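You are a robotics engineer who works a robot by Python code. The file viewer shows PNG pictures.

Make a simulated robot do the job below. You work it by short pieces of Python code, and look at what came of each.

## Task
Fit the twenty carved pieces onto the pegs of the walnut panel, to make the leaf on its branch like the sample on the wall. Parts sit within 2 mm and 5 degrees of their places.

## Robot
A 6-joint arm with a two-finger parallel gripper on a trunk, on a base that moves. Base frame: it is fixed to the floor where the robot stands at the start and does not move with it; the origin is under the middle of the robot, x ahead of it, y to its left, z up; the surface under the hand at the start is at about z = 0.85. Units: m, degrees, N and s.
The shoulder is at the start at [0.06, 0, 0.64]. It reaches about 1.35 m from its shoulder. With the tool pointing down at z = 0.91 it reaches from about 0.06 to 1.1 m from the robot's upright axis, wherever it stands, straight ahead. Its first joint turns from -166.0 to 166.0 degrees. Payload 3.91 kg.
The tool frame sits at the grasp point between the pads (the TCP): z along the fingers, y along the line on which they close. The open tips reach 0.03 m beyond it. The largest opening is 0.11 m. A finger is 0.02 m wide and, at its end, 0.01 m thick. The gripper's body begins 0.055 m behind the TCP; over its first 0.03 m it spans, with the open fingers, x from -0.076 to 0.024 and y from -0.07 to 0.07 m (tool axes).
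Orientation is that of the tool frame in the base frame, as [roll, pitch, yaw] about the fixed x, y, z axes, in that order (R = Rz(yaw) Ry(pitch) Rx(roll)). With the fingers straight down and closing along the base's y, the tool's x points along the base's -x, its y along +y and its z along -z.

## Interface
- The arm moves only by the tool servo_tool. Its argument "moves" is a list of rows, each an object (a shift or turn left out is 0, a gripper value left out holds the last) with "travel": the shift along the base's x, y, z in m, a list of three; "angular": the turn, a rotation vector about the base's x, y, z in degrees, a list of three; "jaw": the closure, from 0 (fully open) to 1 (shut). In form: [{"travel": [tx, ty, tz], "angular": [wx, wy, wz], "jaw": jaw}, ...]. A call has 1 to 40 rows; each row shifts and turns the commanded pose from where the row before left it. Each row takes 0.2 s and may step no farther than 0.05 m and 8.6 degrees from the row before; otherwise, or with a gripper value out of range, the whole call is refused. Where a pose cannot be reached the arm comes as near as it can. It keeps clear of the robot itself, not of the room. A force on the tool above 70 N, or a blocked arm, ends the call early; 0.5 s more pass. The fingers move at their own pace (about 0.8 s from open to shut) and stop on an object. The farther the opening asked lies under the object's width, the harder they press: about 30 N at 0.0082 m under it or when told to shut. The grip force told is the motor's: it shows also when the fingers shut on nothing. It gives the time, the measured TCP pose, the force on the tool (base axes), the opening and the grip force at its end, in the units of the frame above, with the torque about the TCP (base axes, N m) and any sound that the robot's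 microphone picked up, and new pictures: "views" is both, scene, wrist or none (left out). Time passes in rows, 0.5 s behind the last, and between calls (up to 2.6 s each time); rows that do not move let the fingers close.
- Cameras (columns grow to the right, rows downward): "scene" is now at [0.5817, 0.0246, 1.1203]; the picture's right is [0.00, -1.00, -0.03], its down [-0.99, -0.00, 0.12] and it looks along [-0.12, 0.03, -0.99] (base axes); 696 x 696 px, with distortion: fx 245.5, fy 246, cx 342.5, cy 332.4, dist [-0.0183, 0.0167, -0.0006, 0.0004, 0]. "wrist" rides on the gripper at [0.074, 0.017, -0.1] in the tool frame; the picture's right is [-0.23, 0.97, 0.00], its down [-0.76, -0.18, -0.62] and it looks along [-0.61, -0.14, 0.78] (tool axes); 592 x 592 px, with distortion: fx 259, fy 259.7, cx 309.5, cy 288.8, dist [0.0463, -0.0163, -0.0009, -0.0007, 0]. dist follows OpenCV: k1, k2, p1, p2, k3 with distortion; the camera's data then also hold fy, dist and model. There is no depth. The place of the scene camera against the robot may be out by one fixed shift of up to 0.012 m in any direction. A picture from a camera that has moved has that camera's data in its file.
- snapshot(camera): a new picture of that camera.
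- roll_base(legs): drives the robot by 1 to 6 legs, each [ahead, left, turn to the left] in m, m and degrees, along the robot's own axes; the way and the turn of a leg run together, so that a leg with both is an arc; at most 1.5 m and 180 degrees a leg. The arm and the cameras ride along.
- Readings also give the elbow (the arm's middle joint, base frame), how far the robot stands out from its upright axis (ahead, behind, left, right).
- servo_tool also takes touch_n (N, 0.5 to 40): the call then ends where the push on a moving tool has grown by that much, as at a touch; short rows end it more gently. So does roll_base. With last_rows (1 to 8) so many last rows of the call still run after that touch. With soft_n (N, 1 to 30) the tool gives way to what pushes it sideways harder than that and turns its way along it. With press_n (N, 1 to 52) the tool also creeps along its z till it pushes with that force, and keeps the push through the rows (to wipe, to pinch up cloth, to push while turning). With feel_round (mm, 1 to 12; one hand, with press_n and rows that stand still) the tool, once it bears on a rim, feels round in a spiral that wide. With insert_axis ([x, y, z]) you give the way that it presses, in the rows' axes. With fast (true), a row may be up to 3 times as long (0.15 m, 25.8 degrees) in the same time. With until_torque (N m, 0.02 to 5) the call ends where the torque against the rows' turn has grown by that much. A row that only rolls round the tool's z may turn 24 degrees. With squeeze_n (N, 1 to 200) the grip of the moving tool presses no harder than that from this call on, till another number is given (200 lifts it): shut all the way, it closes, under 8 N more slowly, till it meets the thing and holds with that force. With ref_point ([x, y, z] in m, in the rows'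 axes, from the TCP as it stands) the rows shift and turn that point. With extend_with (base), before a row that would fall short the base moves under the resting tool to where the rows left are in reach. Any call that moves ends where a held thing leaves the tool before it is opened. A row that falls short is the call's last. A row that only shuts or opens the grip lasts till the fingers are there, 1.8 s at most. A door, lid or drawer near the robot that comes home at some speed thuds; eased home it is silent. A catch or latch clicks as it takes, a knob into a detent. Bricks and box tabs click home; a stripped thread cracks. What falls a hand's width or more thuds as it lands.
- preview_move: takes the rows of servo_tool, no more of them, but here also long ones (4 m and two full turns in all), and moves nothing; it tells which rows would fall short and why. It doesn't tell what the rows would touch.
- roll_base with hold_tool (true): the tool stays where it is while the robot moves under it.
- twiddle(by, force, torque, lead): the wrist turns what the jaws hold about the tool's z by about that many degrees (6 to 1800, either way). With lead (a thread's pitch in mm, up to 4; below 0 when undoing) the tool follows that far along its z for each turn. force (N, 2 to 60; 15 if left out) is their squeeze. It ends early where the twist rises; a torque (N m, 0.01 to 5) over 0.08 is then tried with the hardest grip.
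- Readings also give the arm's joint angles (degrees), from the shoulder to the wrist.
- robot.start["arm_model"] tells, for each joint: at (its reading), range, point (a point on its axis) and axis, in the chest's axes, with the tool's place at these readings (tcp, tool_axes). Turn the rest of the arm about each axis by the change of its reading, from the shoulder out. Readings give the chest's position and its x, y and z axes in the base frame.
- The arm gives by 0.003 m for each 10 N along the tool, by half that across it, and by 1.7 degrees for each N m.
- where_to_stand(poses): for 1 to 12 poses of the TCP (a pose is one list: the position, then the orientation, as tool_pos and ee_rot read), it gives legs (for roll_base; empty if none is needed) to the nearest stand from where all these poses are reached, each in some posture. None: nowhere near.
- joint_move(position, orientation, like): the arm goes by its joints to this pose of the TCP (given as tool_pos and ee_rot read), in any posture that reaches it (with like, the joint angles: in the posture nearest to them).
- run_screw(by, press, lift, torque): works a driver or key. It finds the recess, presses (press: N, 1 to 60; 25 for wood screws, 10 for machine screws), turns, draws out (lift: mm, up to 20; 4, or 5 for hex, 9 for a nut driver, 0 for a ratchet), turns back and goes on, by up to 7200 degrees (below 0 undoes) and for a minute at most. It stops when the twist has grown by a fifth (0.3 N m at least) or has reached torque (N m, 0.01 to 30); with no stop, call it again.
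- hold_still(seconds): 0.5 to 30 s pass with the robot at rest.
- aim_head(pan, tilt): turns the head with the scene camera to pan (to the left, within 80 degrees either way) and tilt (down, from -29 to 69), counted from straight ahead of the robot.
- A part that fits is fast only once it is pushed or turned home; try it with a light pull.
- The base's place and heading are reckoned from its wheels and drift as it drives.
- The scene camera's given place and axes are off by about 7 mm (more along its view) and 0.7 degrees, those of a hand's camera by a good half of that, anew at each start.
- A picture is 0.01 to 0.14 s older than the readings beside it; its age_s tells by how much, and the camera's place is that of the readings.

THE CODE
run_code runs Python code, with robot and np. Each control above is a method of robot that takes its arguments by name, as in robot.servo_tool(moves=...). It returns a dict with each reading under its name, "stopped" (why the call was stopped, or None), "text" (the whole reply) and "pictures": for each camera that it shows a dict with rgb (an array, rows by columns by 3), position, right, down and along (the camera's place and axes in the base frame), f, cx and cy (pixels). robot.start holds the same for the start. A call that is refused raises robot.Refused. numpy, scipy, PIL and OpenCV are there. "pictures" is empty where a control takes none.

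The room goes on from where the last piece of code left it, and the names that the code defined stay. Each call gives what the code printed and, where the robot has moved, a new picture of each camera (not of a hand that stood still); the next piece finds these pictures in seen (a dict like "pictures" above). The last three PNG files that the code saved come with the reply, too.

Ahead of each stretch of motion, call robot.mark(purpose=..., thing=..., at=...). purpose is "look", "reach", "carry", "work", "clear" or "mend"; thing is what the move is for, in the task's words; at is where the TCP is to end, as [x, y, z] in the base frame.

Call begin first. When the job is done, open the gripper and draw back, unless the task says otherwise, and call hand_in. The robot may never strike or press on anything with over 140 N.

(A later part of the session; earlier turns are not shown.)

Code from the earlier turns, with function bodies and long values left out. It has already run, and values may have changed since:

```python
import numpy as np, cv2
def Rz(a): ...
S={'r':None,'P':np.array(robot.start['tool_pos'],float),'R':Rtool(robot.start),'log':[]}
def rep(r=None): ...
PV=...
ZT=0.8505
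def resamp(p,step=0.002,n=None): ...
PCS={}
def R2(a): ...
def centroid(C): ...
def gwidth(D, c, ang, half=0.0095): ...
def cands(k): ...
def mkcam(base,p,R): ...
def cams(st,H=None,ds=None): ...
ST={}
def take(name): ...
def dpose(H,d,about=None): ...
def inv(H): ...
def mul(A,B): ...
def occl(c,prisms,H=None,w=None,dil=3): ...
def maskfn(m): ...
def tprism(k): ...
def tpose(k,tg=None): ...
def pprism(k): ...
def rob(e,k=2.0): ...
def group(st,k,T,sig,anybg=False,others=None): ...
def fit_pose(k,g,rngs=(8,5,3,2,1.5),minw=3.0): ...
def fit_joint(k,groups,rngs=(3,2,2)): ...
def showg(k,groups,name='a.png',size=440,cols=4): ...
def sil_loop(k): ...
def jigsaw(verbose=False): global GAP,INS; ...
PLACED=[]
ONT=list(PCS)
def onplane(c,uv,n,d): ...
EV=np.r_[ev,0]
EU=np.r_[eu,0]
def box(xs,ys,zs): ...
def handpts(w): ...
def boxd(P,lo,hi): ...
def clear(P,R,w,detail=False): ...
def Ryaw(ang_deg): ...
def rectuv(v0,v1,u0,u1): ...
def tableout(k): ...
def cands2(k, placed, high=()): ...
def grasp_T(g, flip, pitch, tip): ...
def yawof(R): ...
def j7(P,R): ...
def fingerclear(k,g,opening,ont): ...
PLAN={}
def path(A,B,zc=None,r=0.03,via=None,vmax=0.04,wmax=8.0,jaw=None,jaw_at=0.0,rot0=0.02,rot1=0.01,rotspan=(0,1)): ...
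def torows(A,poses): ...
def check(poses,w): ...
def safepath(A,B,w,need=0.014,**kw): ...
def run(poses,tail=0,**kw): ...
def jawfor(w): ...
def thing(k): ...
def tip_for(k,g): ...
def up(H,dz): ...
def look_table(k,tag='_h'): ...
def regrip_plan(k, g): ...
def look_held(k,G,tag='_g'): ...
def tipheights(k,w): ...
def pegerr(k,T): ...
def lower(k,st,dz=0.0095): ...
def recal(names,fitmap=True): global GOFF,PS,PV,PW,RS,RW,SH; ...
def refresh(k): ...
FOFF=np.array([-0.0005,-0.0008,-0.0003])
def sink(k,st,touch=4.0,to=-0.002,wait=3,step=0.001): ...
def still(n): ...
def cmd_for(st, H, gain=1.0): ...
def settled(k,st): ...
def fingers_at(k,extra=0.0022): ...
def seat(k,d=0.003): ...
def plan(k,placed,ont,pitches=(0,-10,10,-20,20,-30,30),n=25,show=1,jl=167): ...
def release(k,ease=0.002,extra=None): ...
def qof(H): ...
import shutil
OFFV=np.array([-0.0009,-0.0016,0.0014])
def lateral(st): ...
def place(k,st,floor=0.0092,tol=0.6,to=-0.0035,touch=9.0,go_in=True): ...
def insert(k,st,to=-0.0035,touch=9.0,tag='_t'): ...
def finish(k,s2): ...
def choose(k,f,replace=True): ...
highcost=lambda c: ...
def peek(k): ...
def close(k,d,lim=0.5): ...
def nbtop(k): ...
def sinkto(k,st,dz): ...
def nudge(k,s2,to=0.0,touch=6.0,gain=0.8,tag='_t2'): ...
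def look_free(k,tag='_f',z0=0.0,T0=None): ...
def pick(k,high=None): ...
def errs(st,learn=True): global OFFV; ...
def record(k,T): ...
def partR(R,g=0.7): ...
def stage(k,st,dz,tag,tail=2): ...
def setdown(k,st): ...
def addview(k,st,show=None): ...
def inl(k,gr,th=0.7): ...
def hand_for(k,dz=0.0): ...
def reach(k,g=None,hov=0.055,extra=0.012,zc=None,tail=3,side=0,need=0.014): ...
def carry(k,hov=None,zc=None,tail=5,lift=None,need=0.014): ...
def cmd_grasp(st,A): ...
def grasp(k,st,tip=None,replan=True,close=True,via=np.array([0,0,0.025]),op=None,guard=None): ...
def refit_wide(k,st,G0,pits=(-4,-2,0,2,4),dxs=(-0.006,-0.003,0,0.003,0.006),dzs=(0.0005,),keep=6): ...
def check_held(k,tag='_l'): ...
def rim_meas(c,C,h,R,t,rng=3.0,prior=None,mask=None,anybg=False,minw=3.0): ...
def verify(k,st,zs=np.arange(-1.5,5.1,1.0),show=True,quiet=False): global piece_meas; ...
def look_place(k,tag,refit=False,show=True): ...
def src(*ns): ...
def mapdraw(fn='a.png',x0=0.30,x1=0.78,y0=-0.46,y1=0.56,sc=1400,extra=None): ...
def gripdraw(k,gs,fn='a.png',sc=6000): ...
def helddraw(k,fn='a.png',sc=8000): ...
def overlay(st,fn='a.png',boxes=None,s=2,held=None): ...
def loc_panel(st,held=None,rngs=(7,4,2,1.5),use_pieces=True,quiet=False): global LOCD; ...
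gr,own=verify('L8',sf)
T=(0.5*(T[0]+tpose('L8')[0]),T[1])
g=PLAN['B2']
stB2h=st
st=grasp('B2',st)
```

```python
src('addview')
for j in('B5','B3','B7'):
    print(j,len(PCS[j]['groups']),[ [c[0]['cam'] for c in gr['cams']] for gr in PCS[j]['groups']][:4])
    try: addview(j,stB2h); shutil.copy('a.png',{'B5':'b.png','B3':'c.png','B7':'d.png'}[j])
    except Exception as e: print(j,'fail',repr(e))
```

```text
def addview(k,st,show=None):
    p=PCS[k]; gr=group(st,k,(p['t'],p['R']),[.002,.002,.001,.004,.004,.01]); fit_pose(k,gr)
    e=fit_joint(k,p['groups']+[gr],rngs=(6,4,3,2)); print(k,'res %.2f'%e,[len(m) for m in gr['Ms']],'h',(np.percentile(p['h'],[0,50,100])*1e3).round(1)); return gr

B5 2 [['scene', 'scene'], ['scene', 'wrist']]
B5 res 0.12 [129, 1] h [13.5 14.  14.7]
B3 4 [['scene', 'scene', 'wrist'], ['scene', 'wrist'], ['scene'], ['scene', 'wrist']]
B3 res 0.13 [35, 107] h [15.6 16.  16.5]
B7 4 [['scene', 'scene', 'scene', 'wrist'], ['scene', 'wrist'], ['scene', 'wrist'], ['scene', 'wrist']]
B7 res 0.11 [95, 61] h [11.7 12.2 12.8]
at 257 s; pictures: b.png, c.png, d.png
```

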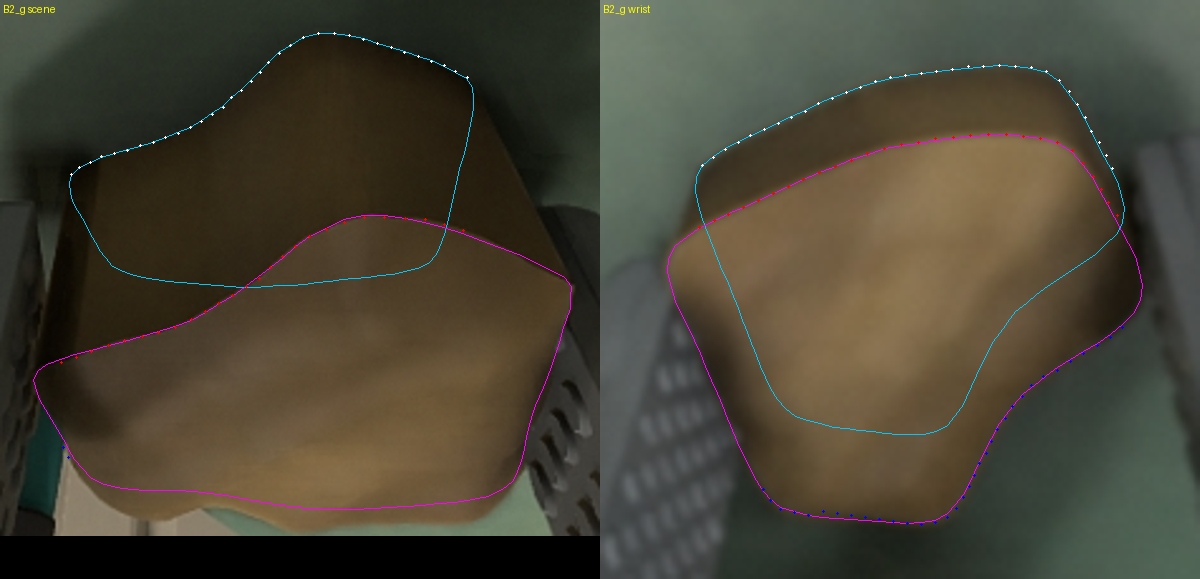

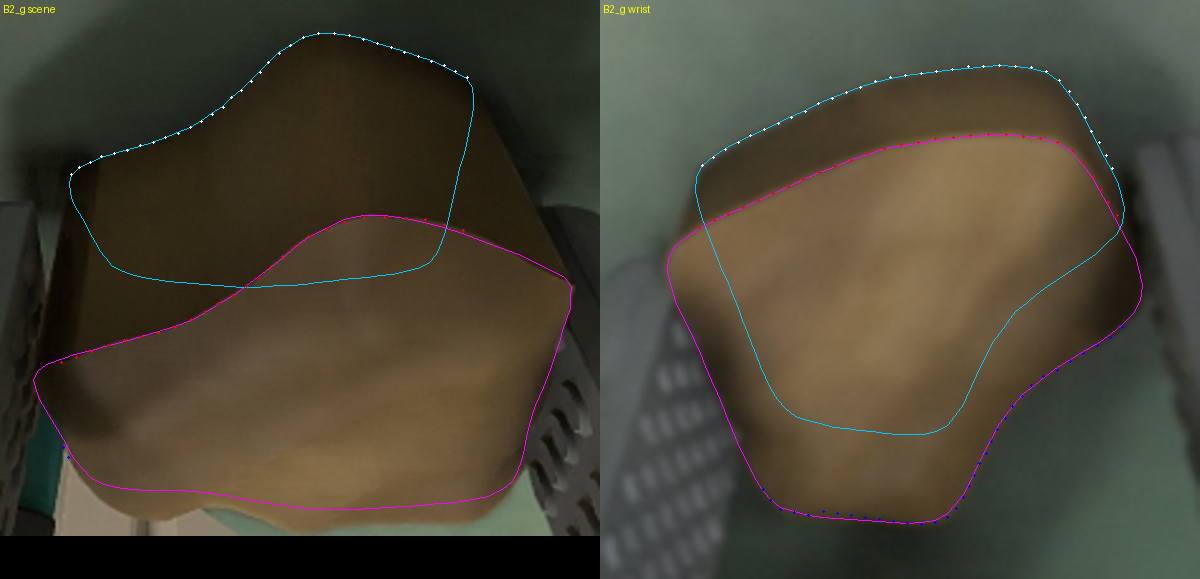

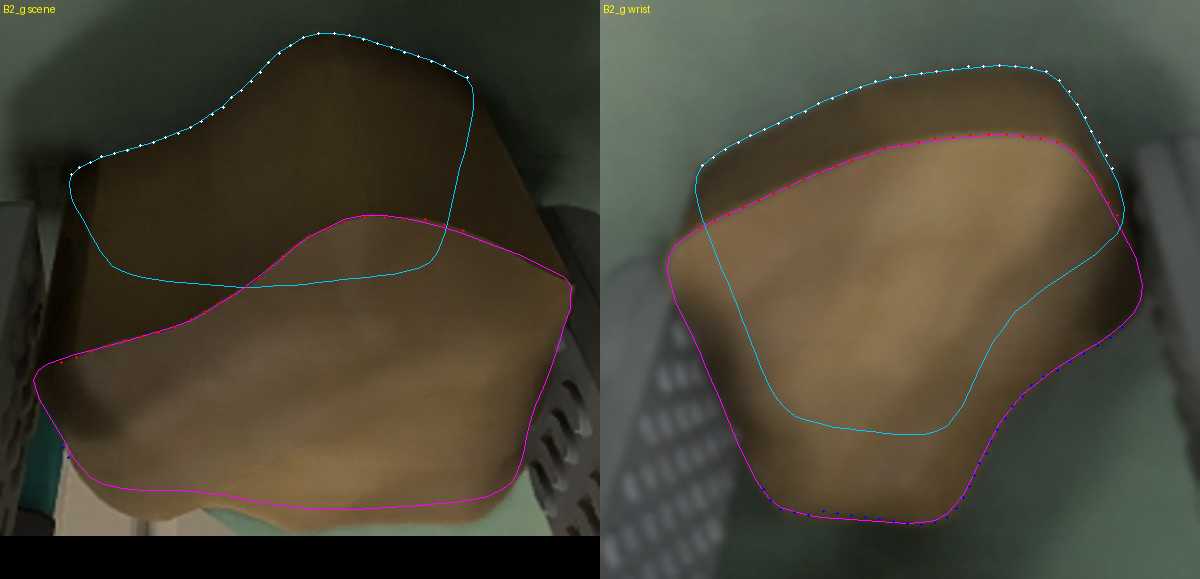

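```python
jigsaw(['B2','B3','B5','B7','B1','B6'])
mapdraw('a.png',0.42,0.63,-0.17,0.03,5500,extra=[(PV,(0,0,255))])
print(nbtop('B2'))
```

```text
B6 moved [-0. -0. -0.] sd [0.06 0.05 0.32] res 0.04 h 15.7
B2 moved [-0.   -0.    0.01] sd [0.05 0.04 0.25] res 0.04 h 17.9
B3 moved [-0.01  0.01  0.02] sd [0.07 0.09 0.18] res 0.06 h 16.0
B7 moved [-0.   -0.02  0.  ] sd [0.05 0.07 0.08] res 0.04 h 12.2
B5 moved [-0.03  0.01 -0.03] sd [0.06 0.11 0.11] res 0.10 h 14.0
B1 moved [-0. -0.  0.] sd [0.07 0.03 0.1 ] res 0.10 h 15.8
inset 0.88 gap 1.60
0.0092
at 257 s; pictures: a.png
```

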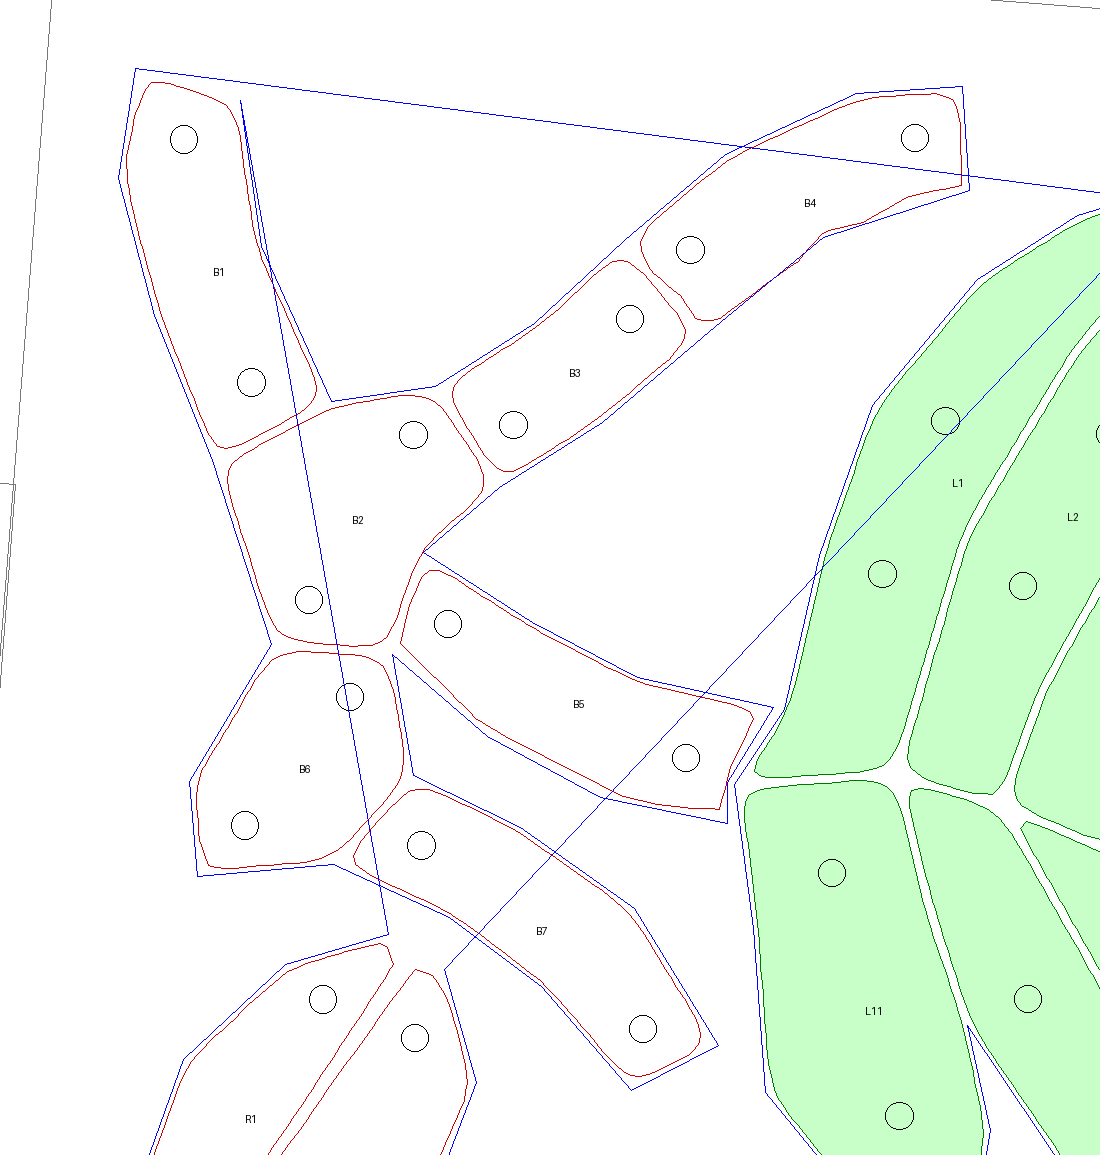

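```python
st=carry('B2')
overlay(st,'b.png',[(100,250,600,696),(100,50,500,330)],s=2)
```

```text
carry B2 30 rows (0.049, 'sample') 159
t 264.2 pos [0.54, -0.0362, 0.9191] rot [179.9, 0.0, 17.2] F [0.0, -0.6, 0.2] T [-0.02, -0.01, -0.02] w 0.0452 g 29.7 stop None
loc B2_p d [-0.  -0.   0.   0.1 -0.5  2.6] sd [0.03 0.04 0.05] ds [-0.05 -0.    0.01] [(235, 0.14), (192, 0.08), (116, 0.67)]
   hand-read [-0.51 -1.64  0.04]
108 [0.24, 0.29] shift (tool) [-0.8  0.1  2.1] turn (tool) [-0.2 -1.6  0.6]
103 [0.26, 0.32] shift (tool) [-0.7  0.1  2. ] turn (tool) [-0.3 -1.3  0.8]
102 [0.25, 0.33] shift (tool) [-0.7  0.1  1.9] turn (tool) [-0.3 -1.1  0.8]
 in hand moved [-0.64 -0.38 -2.05] [-0.8  1.2 -0.9] [0.26, 0.33] | holes off pegs [[0.57, -1.46, 10.77], [0.75, -1.19, 11.19]]
   H-cmd [-1.  -4.6 -0.7] OFFV [-1.9 -4.  -0.2]
at 264 s; pictures: scene, wrist, a.png, b.png
```

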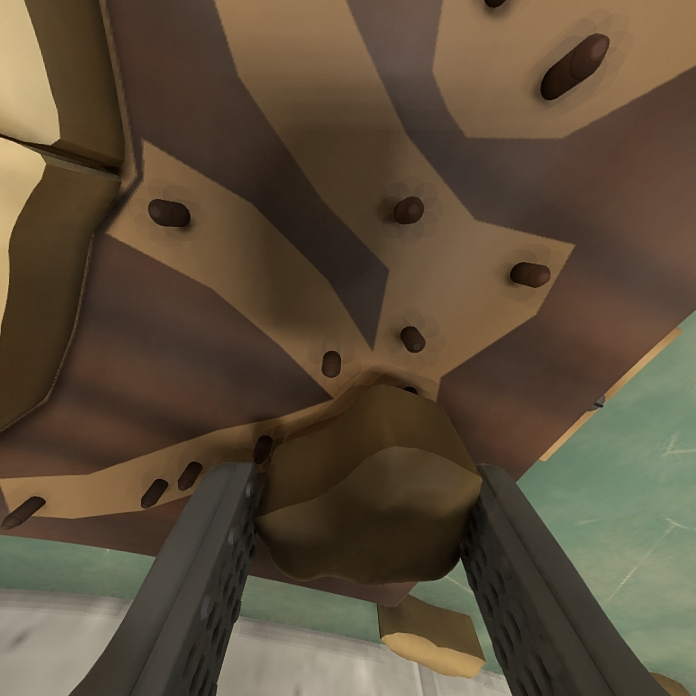

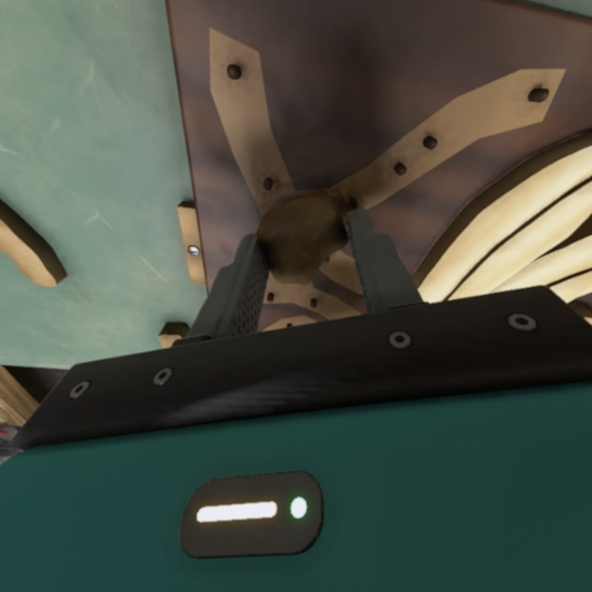

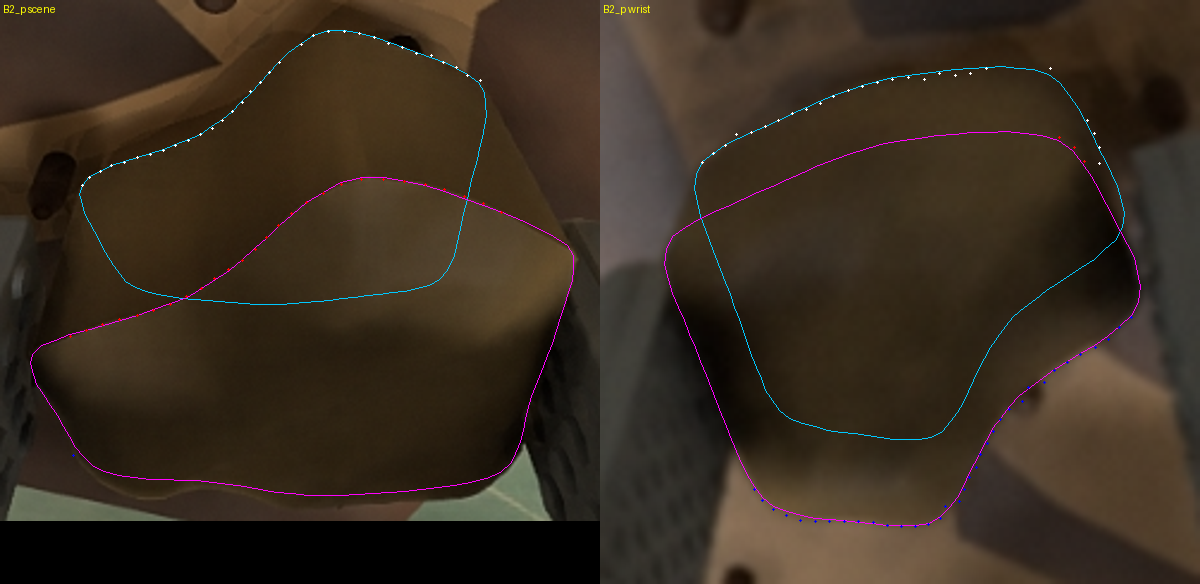

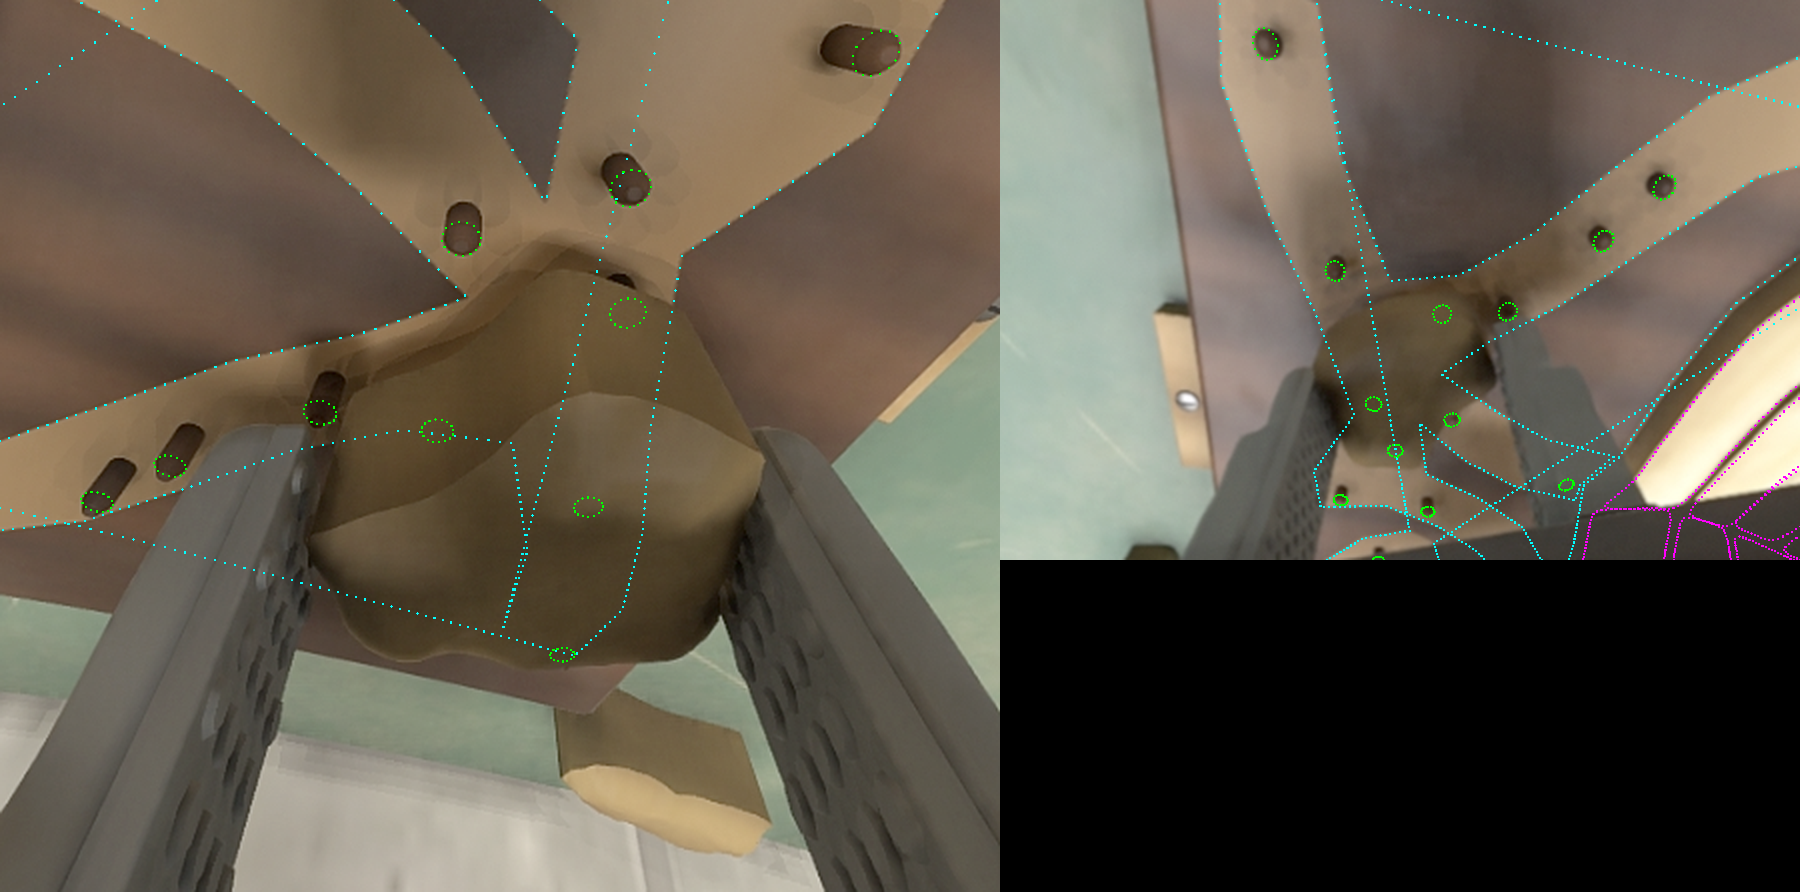

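```python
s2=setdown('B2',st)
```

```text
loc B2_r d [-0.  -0.   0.   0.3  0.4  3.5] sd [0.03 0.04 0.05] ds [-0.05  0.    0.  ] [(229, 0.14), (190, 0.08), (98, 0.65)]
   hand-read [ 0.07 -1.53  0.15]
 in hand moved [-0.04  0.03 -0.01] [-0.  0.  0.] [0.3, 0.33] | holes off pegs [[0.4, -0.8, 9.8], [0.57, -0.53, 9.86]]
t 267.5 F [-0.3, -1.3, 7.5] T [0.04, -0.08, -0.04]  
loc B2_t d [-0.  -0.   0.  -1.4  0.2  3.5] sd [0.03 0.03 0.04] ds [-0.03  0.01 -0.  ] [(205, 0.15), (177, 0.09), (70, 0.52)]
   hand-read [-0.61 -1.26 -0.33]
 in hand moved [ 0.16  0.1  -0.06] [ 0.1 -0.   0.1] [0.33, 0.25] | holes off pegs [[0.47, -0.09, -0.33], [0.48, -0.08, -0.56]]
 piece itself: [[0.65, 0.03, -0.4], [0.63, -0.0, -0.6]] tilt [-0.2  0.3]
at 268 s; pictures: scene, wrist, a.png
```

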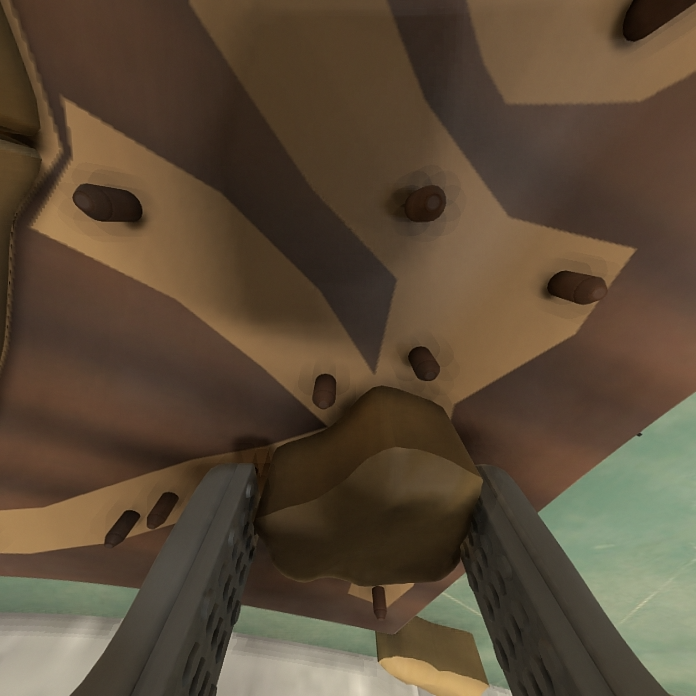

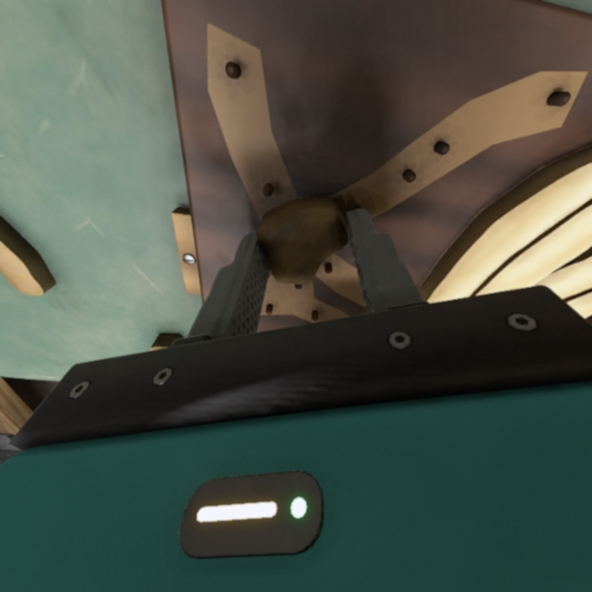

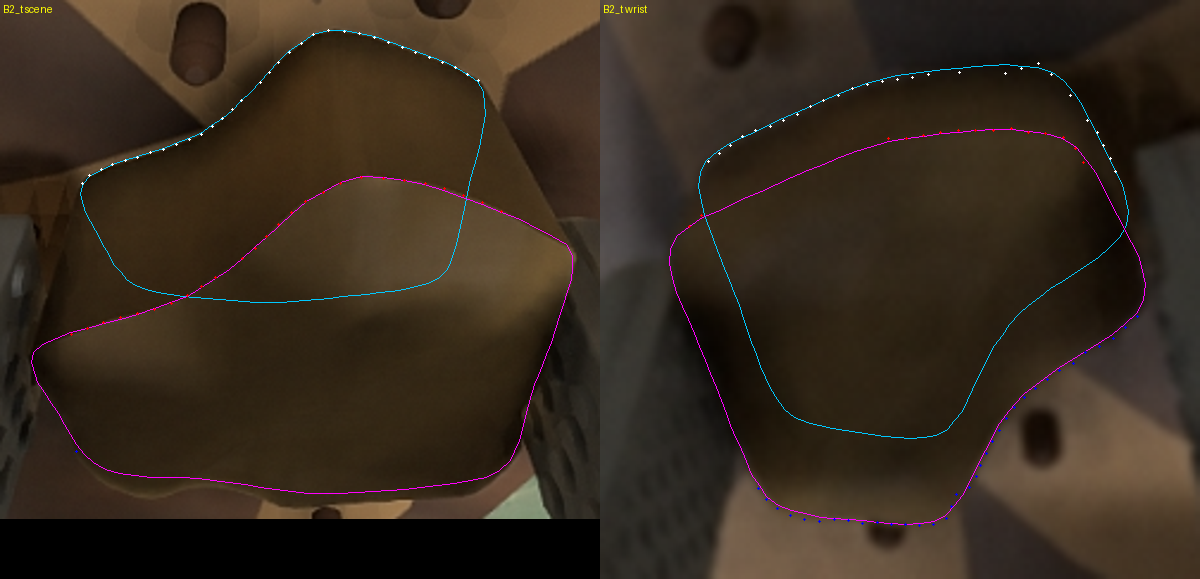

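```python
finish('B2',s2)
PLAN['B6']=plan('B6',PLACED,ONT,pitches=(0,-10,10,-20,20,-30,30),n=120,show=8,jl=167)
gripdraw('B6',[plan.all[0],plan.all[3],plan.all[6]])
print(PCS['B6']['t']@EV, PCS['B6']['t']@EU)
cs=cands2('B6',PLACED); seenang=set()
for c in cs:
    a=int(np.degrees(c['ang']+np.arctan2(PCS['B6']['R'][1,0],PCS['B6']['R'][0,0]))%180//10)
    if a in seenang: continue
    seenang.add(a); print('bench ang %.0f target ang %.0f w %.0f s %.0f cost %.1f peg %.1f'%(np.degrees(c['ang']+np.arctan2(PCS['B6']['R'][1,0],PCS['B6']['R'][0,0]))%180,np.degrees(c['ang']+PCS['B6']['tg'][2])%180,c['w']*1e3,c['s']*1e3,c['cost'],c['peg']*1e3),c['nb'])
```

```text
t 268.2 pos [0.5375, -0.0348, 0.9072] rot [179.9, -1.5, 17.6] F [-0.1, 0.0, -0.3] T [0.0, 0.0, -0.02] w 0.0531 g 0.0 stop None
B6 tot 7.1 ang 99 w 39 s -4 ov -1 span 14 wedge 0.09 peg 3.3 nb {} | pitch 20 yaw -226>-170 j7 -107>164 (0.012, 'bench') (0.012, 'bench') fc 183
B6 tot 7.2 ang 98 w 39 s -4 ov -1 span 13 wedge 0.06 peg 4.1 nb {} | pitch 20 yaw -228>-171 j7 -105>166 (0.012, 'back') (0.012, 'bench') fc 183
B6 tot 7.2 ang 98 w 39 s -1 ov -1 span 13 wedge 0.06 peg 7.1 nb {} | pitch 20 yaw -228>-171 j7 -105>166 (0.012, 'bench') (0.012, 'bench') fc 185
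B6 tot 7.2 ang 99 w 39 s -3 ov -1 span 14 wedge 0.09 peg 4.8 nb {} | pitch 20 yaw -226>-170 j7 -107>164 (0.012, 'bench') (0.012, 'bench') fc 183
B6 tot 7.2 ang 98 w 39 s -3 ov -1 span 13 wedge 0.06 peg 5.6 nb {} | pitch 20 yaw -228>-171 j7 -105>166 (0.012, 'bench') (0.012, 'bench') fc 184
B6 tot 7.6 ang 101 w 39 s -4 ov -2 span 12 wedge 0.12 peg 2.5 nb {} | pitch 20 yaw -225>-168 j7 -109>162 (0.012, 'bench') (0.012, 'bench') fc 182
B6 tot 7.6 ang 98 w 39 s -6 ov -0 span 13 wedge 0.08 peg 2.6 nb {'B2': 3.9} | pitch 20 yaw -228>-171 j7 -106>166 (0.011, 'back') (0.012, 'bench') fc 182
B6 tot 7.6 ang 99 w 39 s -1 ov -2 span 13 wedge 0.09 peg 6.3 nb {} | pitch 20 yaw -226>-170 j7 -107>164 (0.012, 'bench') (0.012, 'bench') fc 184
0.6817280635017934 -0.2872432302702448
bench ang 3 target ang 59 w 32 s 0 cost 1.1 peg -4.9 {}
bench ang 44 target ang 100 w 39 s -4 cost 1.5 peg 3.3 {}
bench ang 174 target ang 50 w 32 s -1 cost 1.5 peg -4.2 {}
bench ang 39 target ang 95 w 38 s -3 cost 1.6 peg 7.2 {}
bench ang 170 target ang 46 w 33 s -3 cost 2.1 peg -4.5 {}
bench ang 30 target ang 86 w 37 s -6 cost 2.5 peg 7.1 {}
bench ang 16 target ang 73 w 33 s -9 cost 2.9 peg 4.4 {}
bench ang 146 target ang 22 w 37 s -7 cost 3.1 peg 9.4 {'B2': np.float64(0.0018869748471954018)}
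bench ang 150 target ang 26 w 36 s -7 cost 3.1 peg 8.0 {}
bench ang 57 target ang 113 w 41 s 14 cost 4.2 peg 1.6 {}
at 268 s; pictures: scene, wrist, a.png
```

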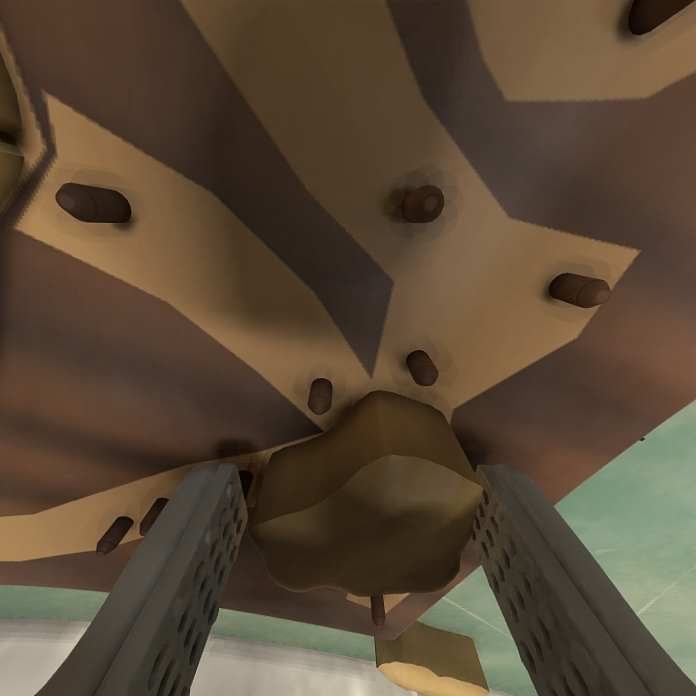

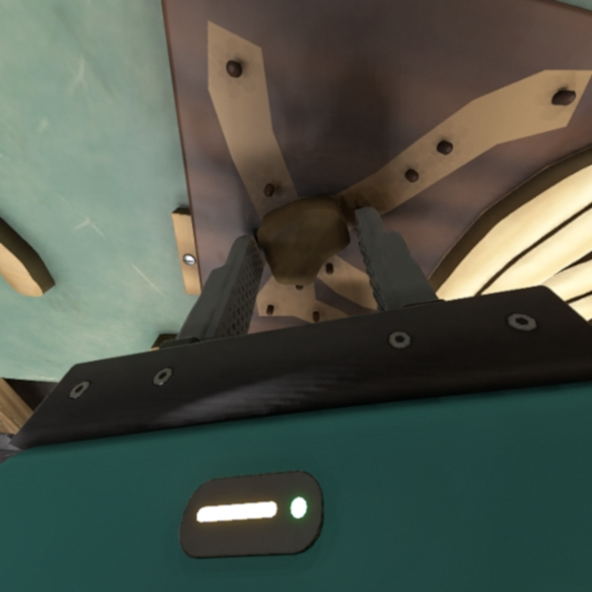

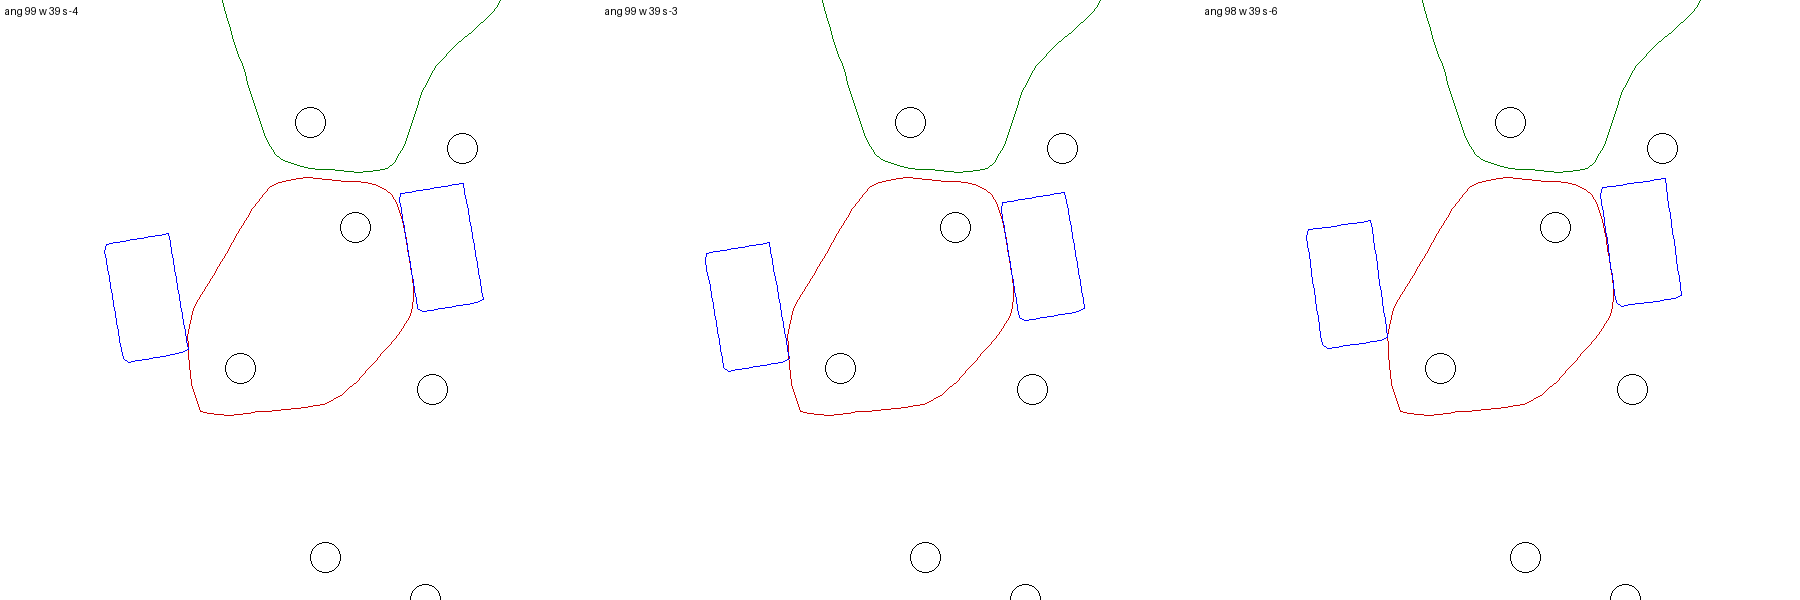

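```python
k='B6'; p=PCS[k]
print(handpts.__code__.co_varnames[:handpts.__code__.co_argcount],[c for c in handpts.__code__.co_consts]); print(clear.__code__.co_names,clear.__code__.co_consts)
g=cands2(k,PLACED)[0]
def rolled(A,deg,side_dir,w):
    # lean the tool about its x axis, the hand's body moving against side_dir; pivot: tip edge of the pad on side_dir
    P,R=A; s=np.sign(R[:,1]@side_dir); piv=P+R@(FOFF+np.array([0,s*w/2,0.03])); ax=np.cross([0,0,1.],-s*R[:,1]); ax/=np.linalg.norm(ax)
    return dpose(A,np.r_[0,0,0,ax*np.radians(deg)],about=piv)
for flip in(0,1):
    G=grasp_T(g,flip,0,0.0123); A=mul((p['t'],p['R']),G); B=mul(tpose(k),G)
    print('flip',flip,'yaw',round(yawof(A[1])),round(yawof(B[1])),'j7',round(j7(*A)),round(j7(*B)),clear(*B,g['w'],True))
    print([(d,clear(*rolled(A,d,EV,0.038),0.038,True)) for d in(0,6,9,12,15)])
    print([(d,clear(A[0]-EV*d*1e-3,A[1],0.038,True)) for d in(10,15,20,25)])
print(j7(S['P'],S['R'])); gripdraw(k,[g])
```

```text
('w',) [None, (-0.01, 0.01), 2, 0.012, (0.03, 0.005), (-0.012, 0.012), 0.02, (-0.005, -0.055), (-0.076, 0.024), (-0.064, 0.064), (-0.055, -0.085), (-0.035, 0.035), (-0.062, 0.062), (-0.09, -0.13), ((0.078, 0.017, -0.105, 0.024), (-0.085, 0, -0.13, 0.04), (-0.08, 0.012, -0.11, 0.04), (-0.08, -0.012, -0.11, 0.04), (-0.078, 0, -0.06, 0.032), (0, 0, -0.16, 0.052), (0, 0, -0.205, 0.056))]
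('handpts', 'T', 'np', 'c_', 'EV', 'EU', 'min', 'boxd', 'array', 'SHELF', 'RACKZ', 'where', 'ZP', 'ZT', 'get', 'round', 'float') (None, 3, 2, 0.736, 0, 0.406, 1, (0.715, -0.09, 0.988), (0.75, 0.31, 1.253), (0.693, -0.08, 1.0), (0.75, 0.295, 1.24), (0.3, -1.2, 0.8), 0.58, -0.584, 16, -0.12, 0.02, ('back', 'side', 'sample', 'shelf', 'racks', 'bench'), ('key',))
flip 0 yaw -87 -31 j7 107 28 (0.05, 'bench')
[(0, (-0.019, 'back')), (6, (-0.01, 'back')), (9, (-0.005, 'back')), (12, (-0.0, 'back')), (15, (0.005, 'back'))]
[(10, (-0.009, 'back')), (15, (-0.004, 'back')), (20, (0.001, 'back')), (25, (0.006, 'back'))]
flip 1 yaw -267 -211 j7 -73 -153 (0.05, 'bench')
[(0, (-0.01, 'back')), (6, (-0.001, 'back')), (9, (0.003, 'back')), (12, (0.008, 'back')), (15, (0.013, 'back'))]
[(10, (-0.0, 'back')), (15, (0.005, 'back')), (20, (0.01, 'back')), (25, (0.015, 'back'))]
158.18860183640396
at 268 s; pictures: a.png
```

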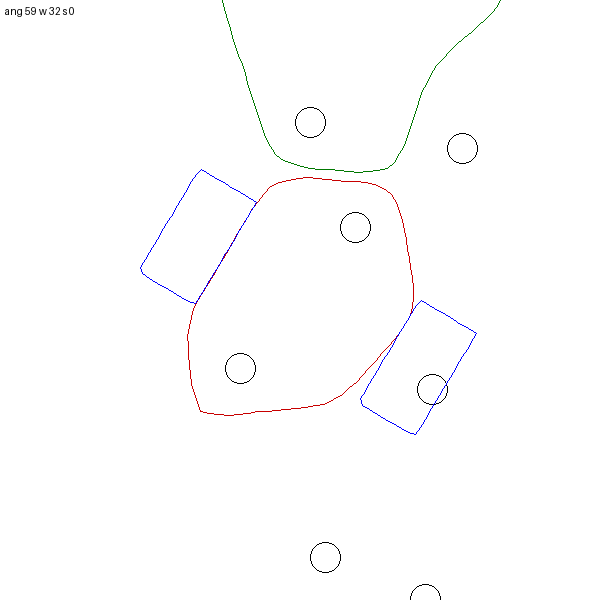

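```python
def lean_pose(k,T,g,th,shift,away,op,tip):
    # upright grip, leaned by th about the wall-side fingertip, and drawn by shift along the closing line, away from the wall
    zw=max(tip,0.0018+(op+0.009)*np.sin(np.radians(th)))
    A=mul(T,grasp_T(g,g['flip'],0,zw)); n=A[1][:,1]*np.sign(A[1][:,1]@away)
    A=rolled(A,th,-away,op); return A[0]+n*shift,A[1]
k='B6'; p=PCS[k]
cs=[c for c in cands2(k,PLACED) if abs((np.degrees(c['ang']-g['ang'])+90)%180-90)<3]
def margin(k,c):
    hi,lo,A1,A2=gwidth(resamp(PCS[k]['C'],0.0005),c['c'],c['ang']); return min(0.01-abs((A1[0]+A1[1])/2),0.01-abs((A2[0]+A2[1])/2))
for c in cs[:8]: print('ang %.0f s %.1f w %.1f cost %.2f margin %.1f'%(np.degrees(c['ang']+p['tg'][2])%180,c['s']*1e3,c['w']*1e3,c['cost'],margin(k,c)*1e3),c['nb'])
g=dict(g,flip=1,pitch=0); op=g['w']+0.009
A=lean_pose(k,(p['t'],p['R']),g,12,0,-EV,op,0.0082); print(clear(*A,op,True))
g['Gfix']=mul(inv((p['t'],p['R'])),A); PLAN[k]=g
st=reach(k,extra=0.009,side=-EV*0.012); errs(st)
```

```text
ang 59 s 0.0 w 31.7 cost 1.11 margin 5.4 {}
ang 59 s 1.5 w 31.7 cost 1.12 margin 3.9 {}
ang 59 s -1.5 w 31.7 cost 1.12 margin 6.9 {}
ang 59 s -3.0 w 31.7 cost 1.20 margin 8.4 {}
ang 61 s -1.5 w 32.0 cost 1.21 margin 6.6 {}
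ang 61 s 0.0 w 32.0 cost 1.24 margin 5.1 {}
ang 58 s -1.5 w 31.8 cost 1.24 margin 6.8 {}
ang 59 s 3.0 w 31.7 cost 1.26 margin 3.2 {}
(0.008, 'back')
reach B6 35 rows (0.018, 'back') 158
seen off by [ 1.   0.5 -0.2] [ 0.18  0.04 -0.29] [0.29, 0.2] [67, 56]
shape res 0.12 h [15.4 15.8 16.1]
B6 moved [-0.03 -0.02 -0.01] sd [0.05 0.04 0.3 ] res 0.05 h 15.8
inset 0.88 gap 1.60
   H-cmd [-1. -3. -2.] OFFV [-1.6 -3.7 -0.8]
at 276 s; pictures: scene, wrist, a.png
```

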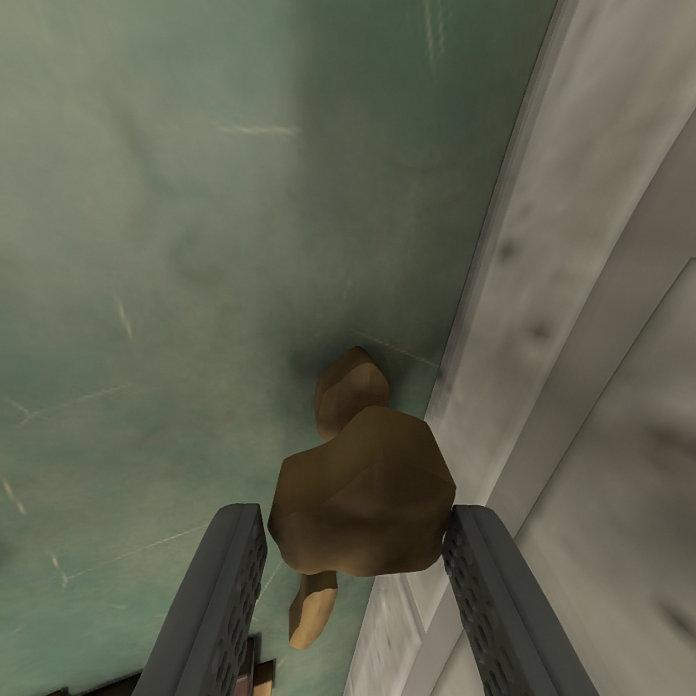

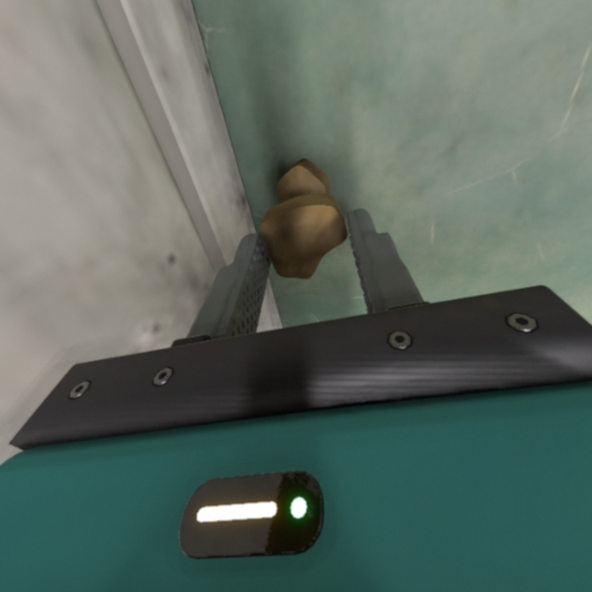

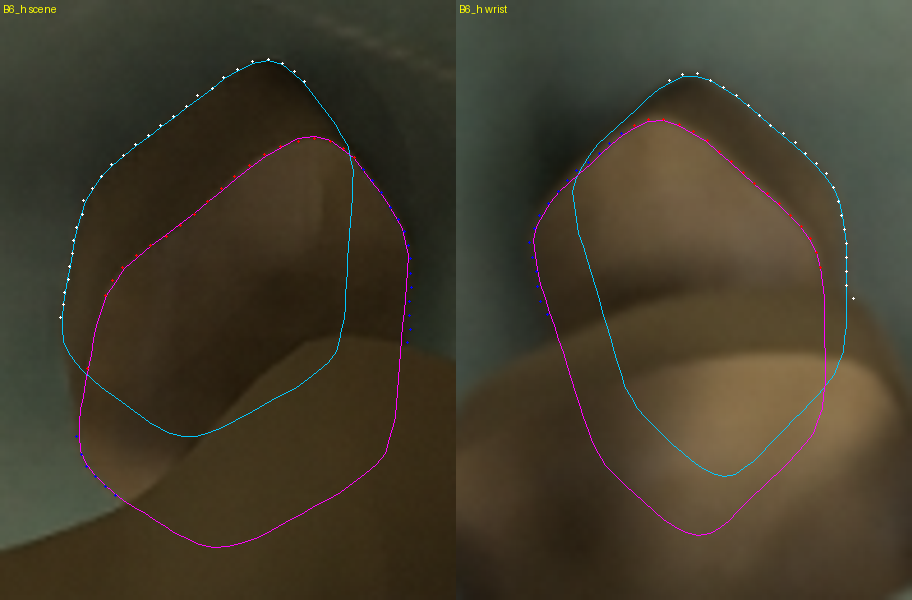

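```python
rep()
stB6h=st
# drop the spoiled view of B6
print([ [c[0]['cam'] for c in gr['cams']] for gr in PCS['B6']['groups']])
PCS['B6']['groups']=PCS['B6']['groups'][:-1]; print(fit_joint('B6',PCS['B6']['groups'],rngs=(4,3,2)))
PLACED.remove('B2'); B2fix=PCS['B2']['fix'].copy(); print(B2fix,PCS['B2']['tg'])
s_=take('B2_m'); s_['ontable']=[]
gr=refit_wide('B2',s_,PCS['B2']['G'],pits=(-6,-3,0,3,6),dxs=(-0.004,0,0.004),dzs=(0.002,0.004,0.006))
Gm=mul(inv(s_['H']),gr['T']); print(Gm[0],PCS['B2']['G'][0])
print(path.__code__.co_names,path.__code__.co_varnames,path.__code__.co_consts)
```

```text
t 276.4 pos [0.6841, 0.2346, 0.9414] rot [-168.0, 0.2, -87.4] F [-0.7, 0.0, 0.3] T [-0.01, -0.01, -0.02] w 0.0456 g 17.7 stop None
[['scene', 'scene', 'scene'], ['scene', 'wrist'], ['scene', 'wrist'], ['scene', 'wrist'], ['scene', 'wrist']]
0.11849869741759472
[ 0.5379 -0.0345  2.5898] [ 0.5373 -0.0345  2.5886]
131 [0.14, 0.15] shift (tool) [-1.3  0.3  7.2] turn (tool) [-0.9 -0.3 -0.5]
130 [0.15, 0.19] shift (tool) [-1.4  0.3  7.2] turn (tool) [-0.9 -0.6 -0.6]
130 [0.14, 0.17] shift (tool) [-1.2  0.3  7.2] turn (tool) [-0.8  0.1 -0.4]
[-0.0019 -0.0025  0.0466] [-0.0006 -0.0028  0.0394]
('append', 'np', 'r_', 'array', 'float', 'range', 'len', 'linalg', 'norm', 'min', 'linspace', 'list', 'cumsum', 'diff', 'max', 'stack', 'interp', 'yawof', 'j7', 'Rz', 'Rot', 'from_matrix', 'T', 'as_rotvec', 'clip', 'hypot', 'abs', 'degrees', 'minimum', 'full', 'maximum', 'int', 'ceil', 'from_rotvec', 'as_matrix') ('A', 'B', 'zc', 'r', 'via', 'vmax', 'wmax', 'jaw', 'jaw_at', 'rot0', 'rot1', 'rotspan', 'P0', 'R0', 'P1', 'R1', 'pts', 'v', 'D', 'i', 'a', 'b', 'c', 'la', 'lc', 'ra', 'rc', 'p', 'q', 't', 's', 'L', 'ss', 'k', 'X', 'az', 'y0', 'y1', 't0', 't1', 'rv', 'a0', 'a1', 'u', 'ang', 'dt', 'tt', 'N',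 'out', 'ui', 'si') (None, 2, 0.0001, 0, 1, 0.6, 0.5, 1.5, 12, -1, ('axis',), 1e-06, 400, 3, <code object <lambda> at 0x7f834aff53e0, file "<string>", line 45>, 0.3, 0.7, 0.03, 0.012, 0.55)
at 276 s; pictures: a.png
```

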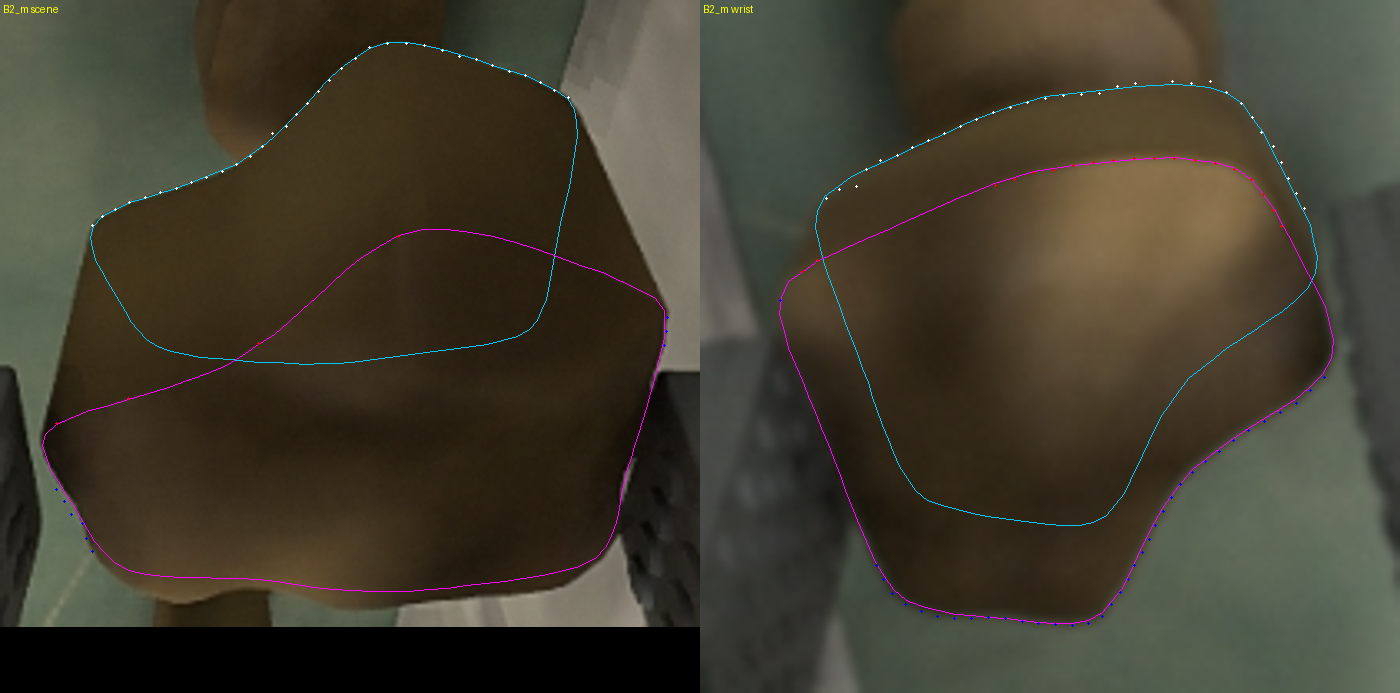

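```python
k='B2'; PCS[k]['G']=Gm
Hn=s_['H']; Tn=mul(Hn,Gm); a=np.degrees(np.arctan2(Tn[1][1,0],Tn[1][0,0]))
Tset=(np.r_[Tn[0][:2]-EV[:2]*0.06,ZT],Rz(a)); Hs=mul(Tset,inv(Gm)); print(Hs[0],np.degrees(Hs[1][2,:2]))
off=stB6h['H'][0]-stB6h['cmd'][0]; off=0.5*(off+OFFV); Cs=(Hs[0]-off,Ryaw(yawof(Hs[1])))
A=(S['P'].copy(),S['R'].copy())
ps_=path(A,up(Cs,0.005),via=[np.r_[Cs[0][:2]+EV[:2]*0.008,Cs[0][2]+0.028]],r=0.015,vmax=0.014,wmax=3.0,rot0=0,rot1=0.015)
print(len(ps_),check(ps_,0.046),[round((mul((P+off,R),Gm)[0][2]-ZT)*1e3) for P,R,_ in ps_],[round(mul((P+off,R),Gm)[0]@EV*1e3) for P,R,_ in ps_])
robot.mark(purpose='mend',thing=thing(k),at=[float(v) for v in Hs[0]])
run(ps_); rep(); check_held(k); s_=ST[k+'_l']; print('bottom over the bench',(s_['gr']['T'][0][2]-ZT)*1e3)
```

```text
[0.633  0.241  0.8971] [ 1.7087 -1.1778]
6 ((0.027, 'back'), 71) [41, 37, 33, 26, 16, 5] [662, 650, 638, 626, 618, 614]
t 278.2 pos [0.632, 0.2403, 0.902] rot [179.9, 0.1, -86.9] F [-0.9, 0.4, 0.3] T [0.0, 0.04, 0.04] w 0.0456 g 17.4 stop None
held: shift [ 0.11 -0.06  0.01] turn [ 0.01  0.28 -0.06] [0.3, 0.13]
bottom over the bench 4.927749939315551
at 278 s; pictures: scene, wrist
```

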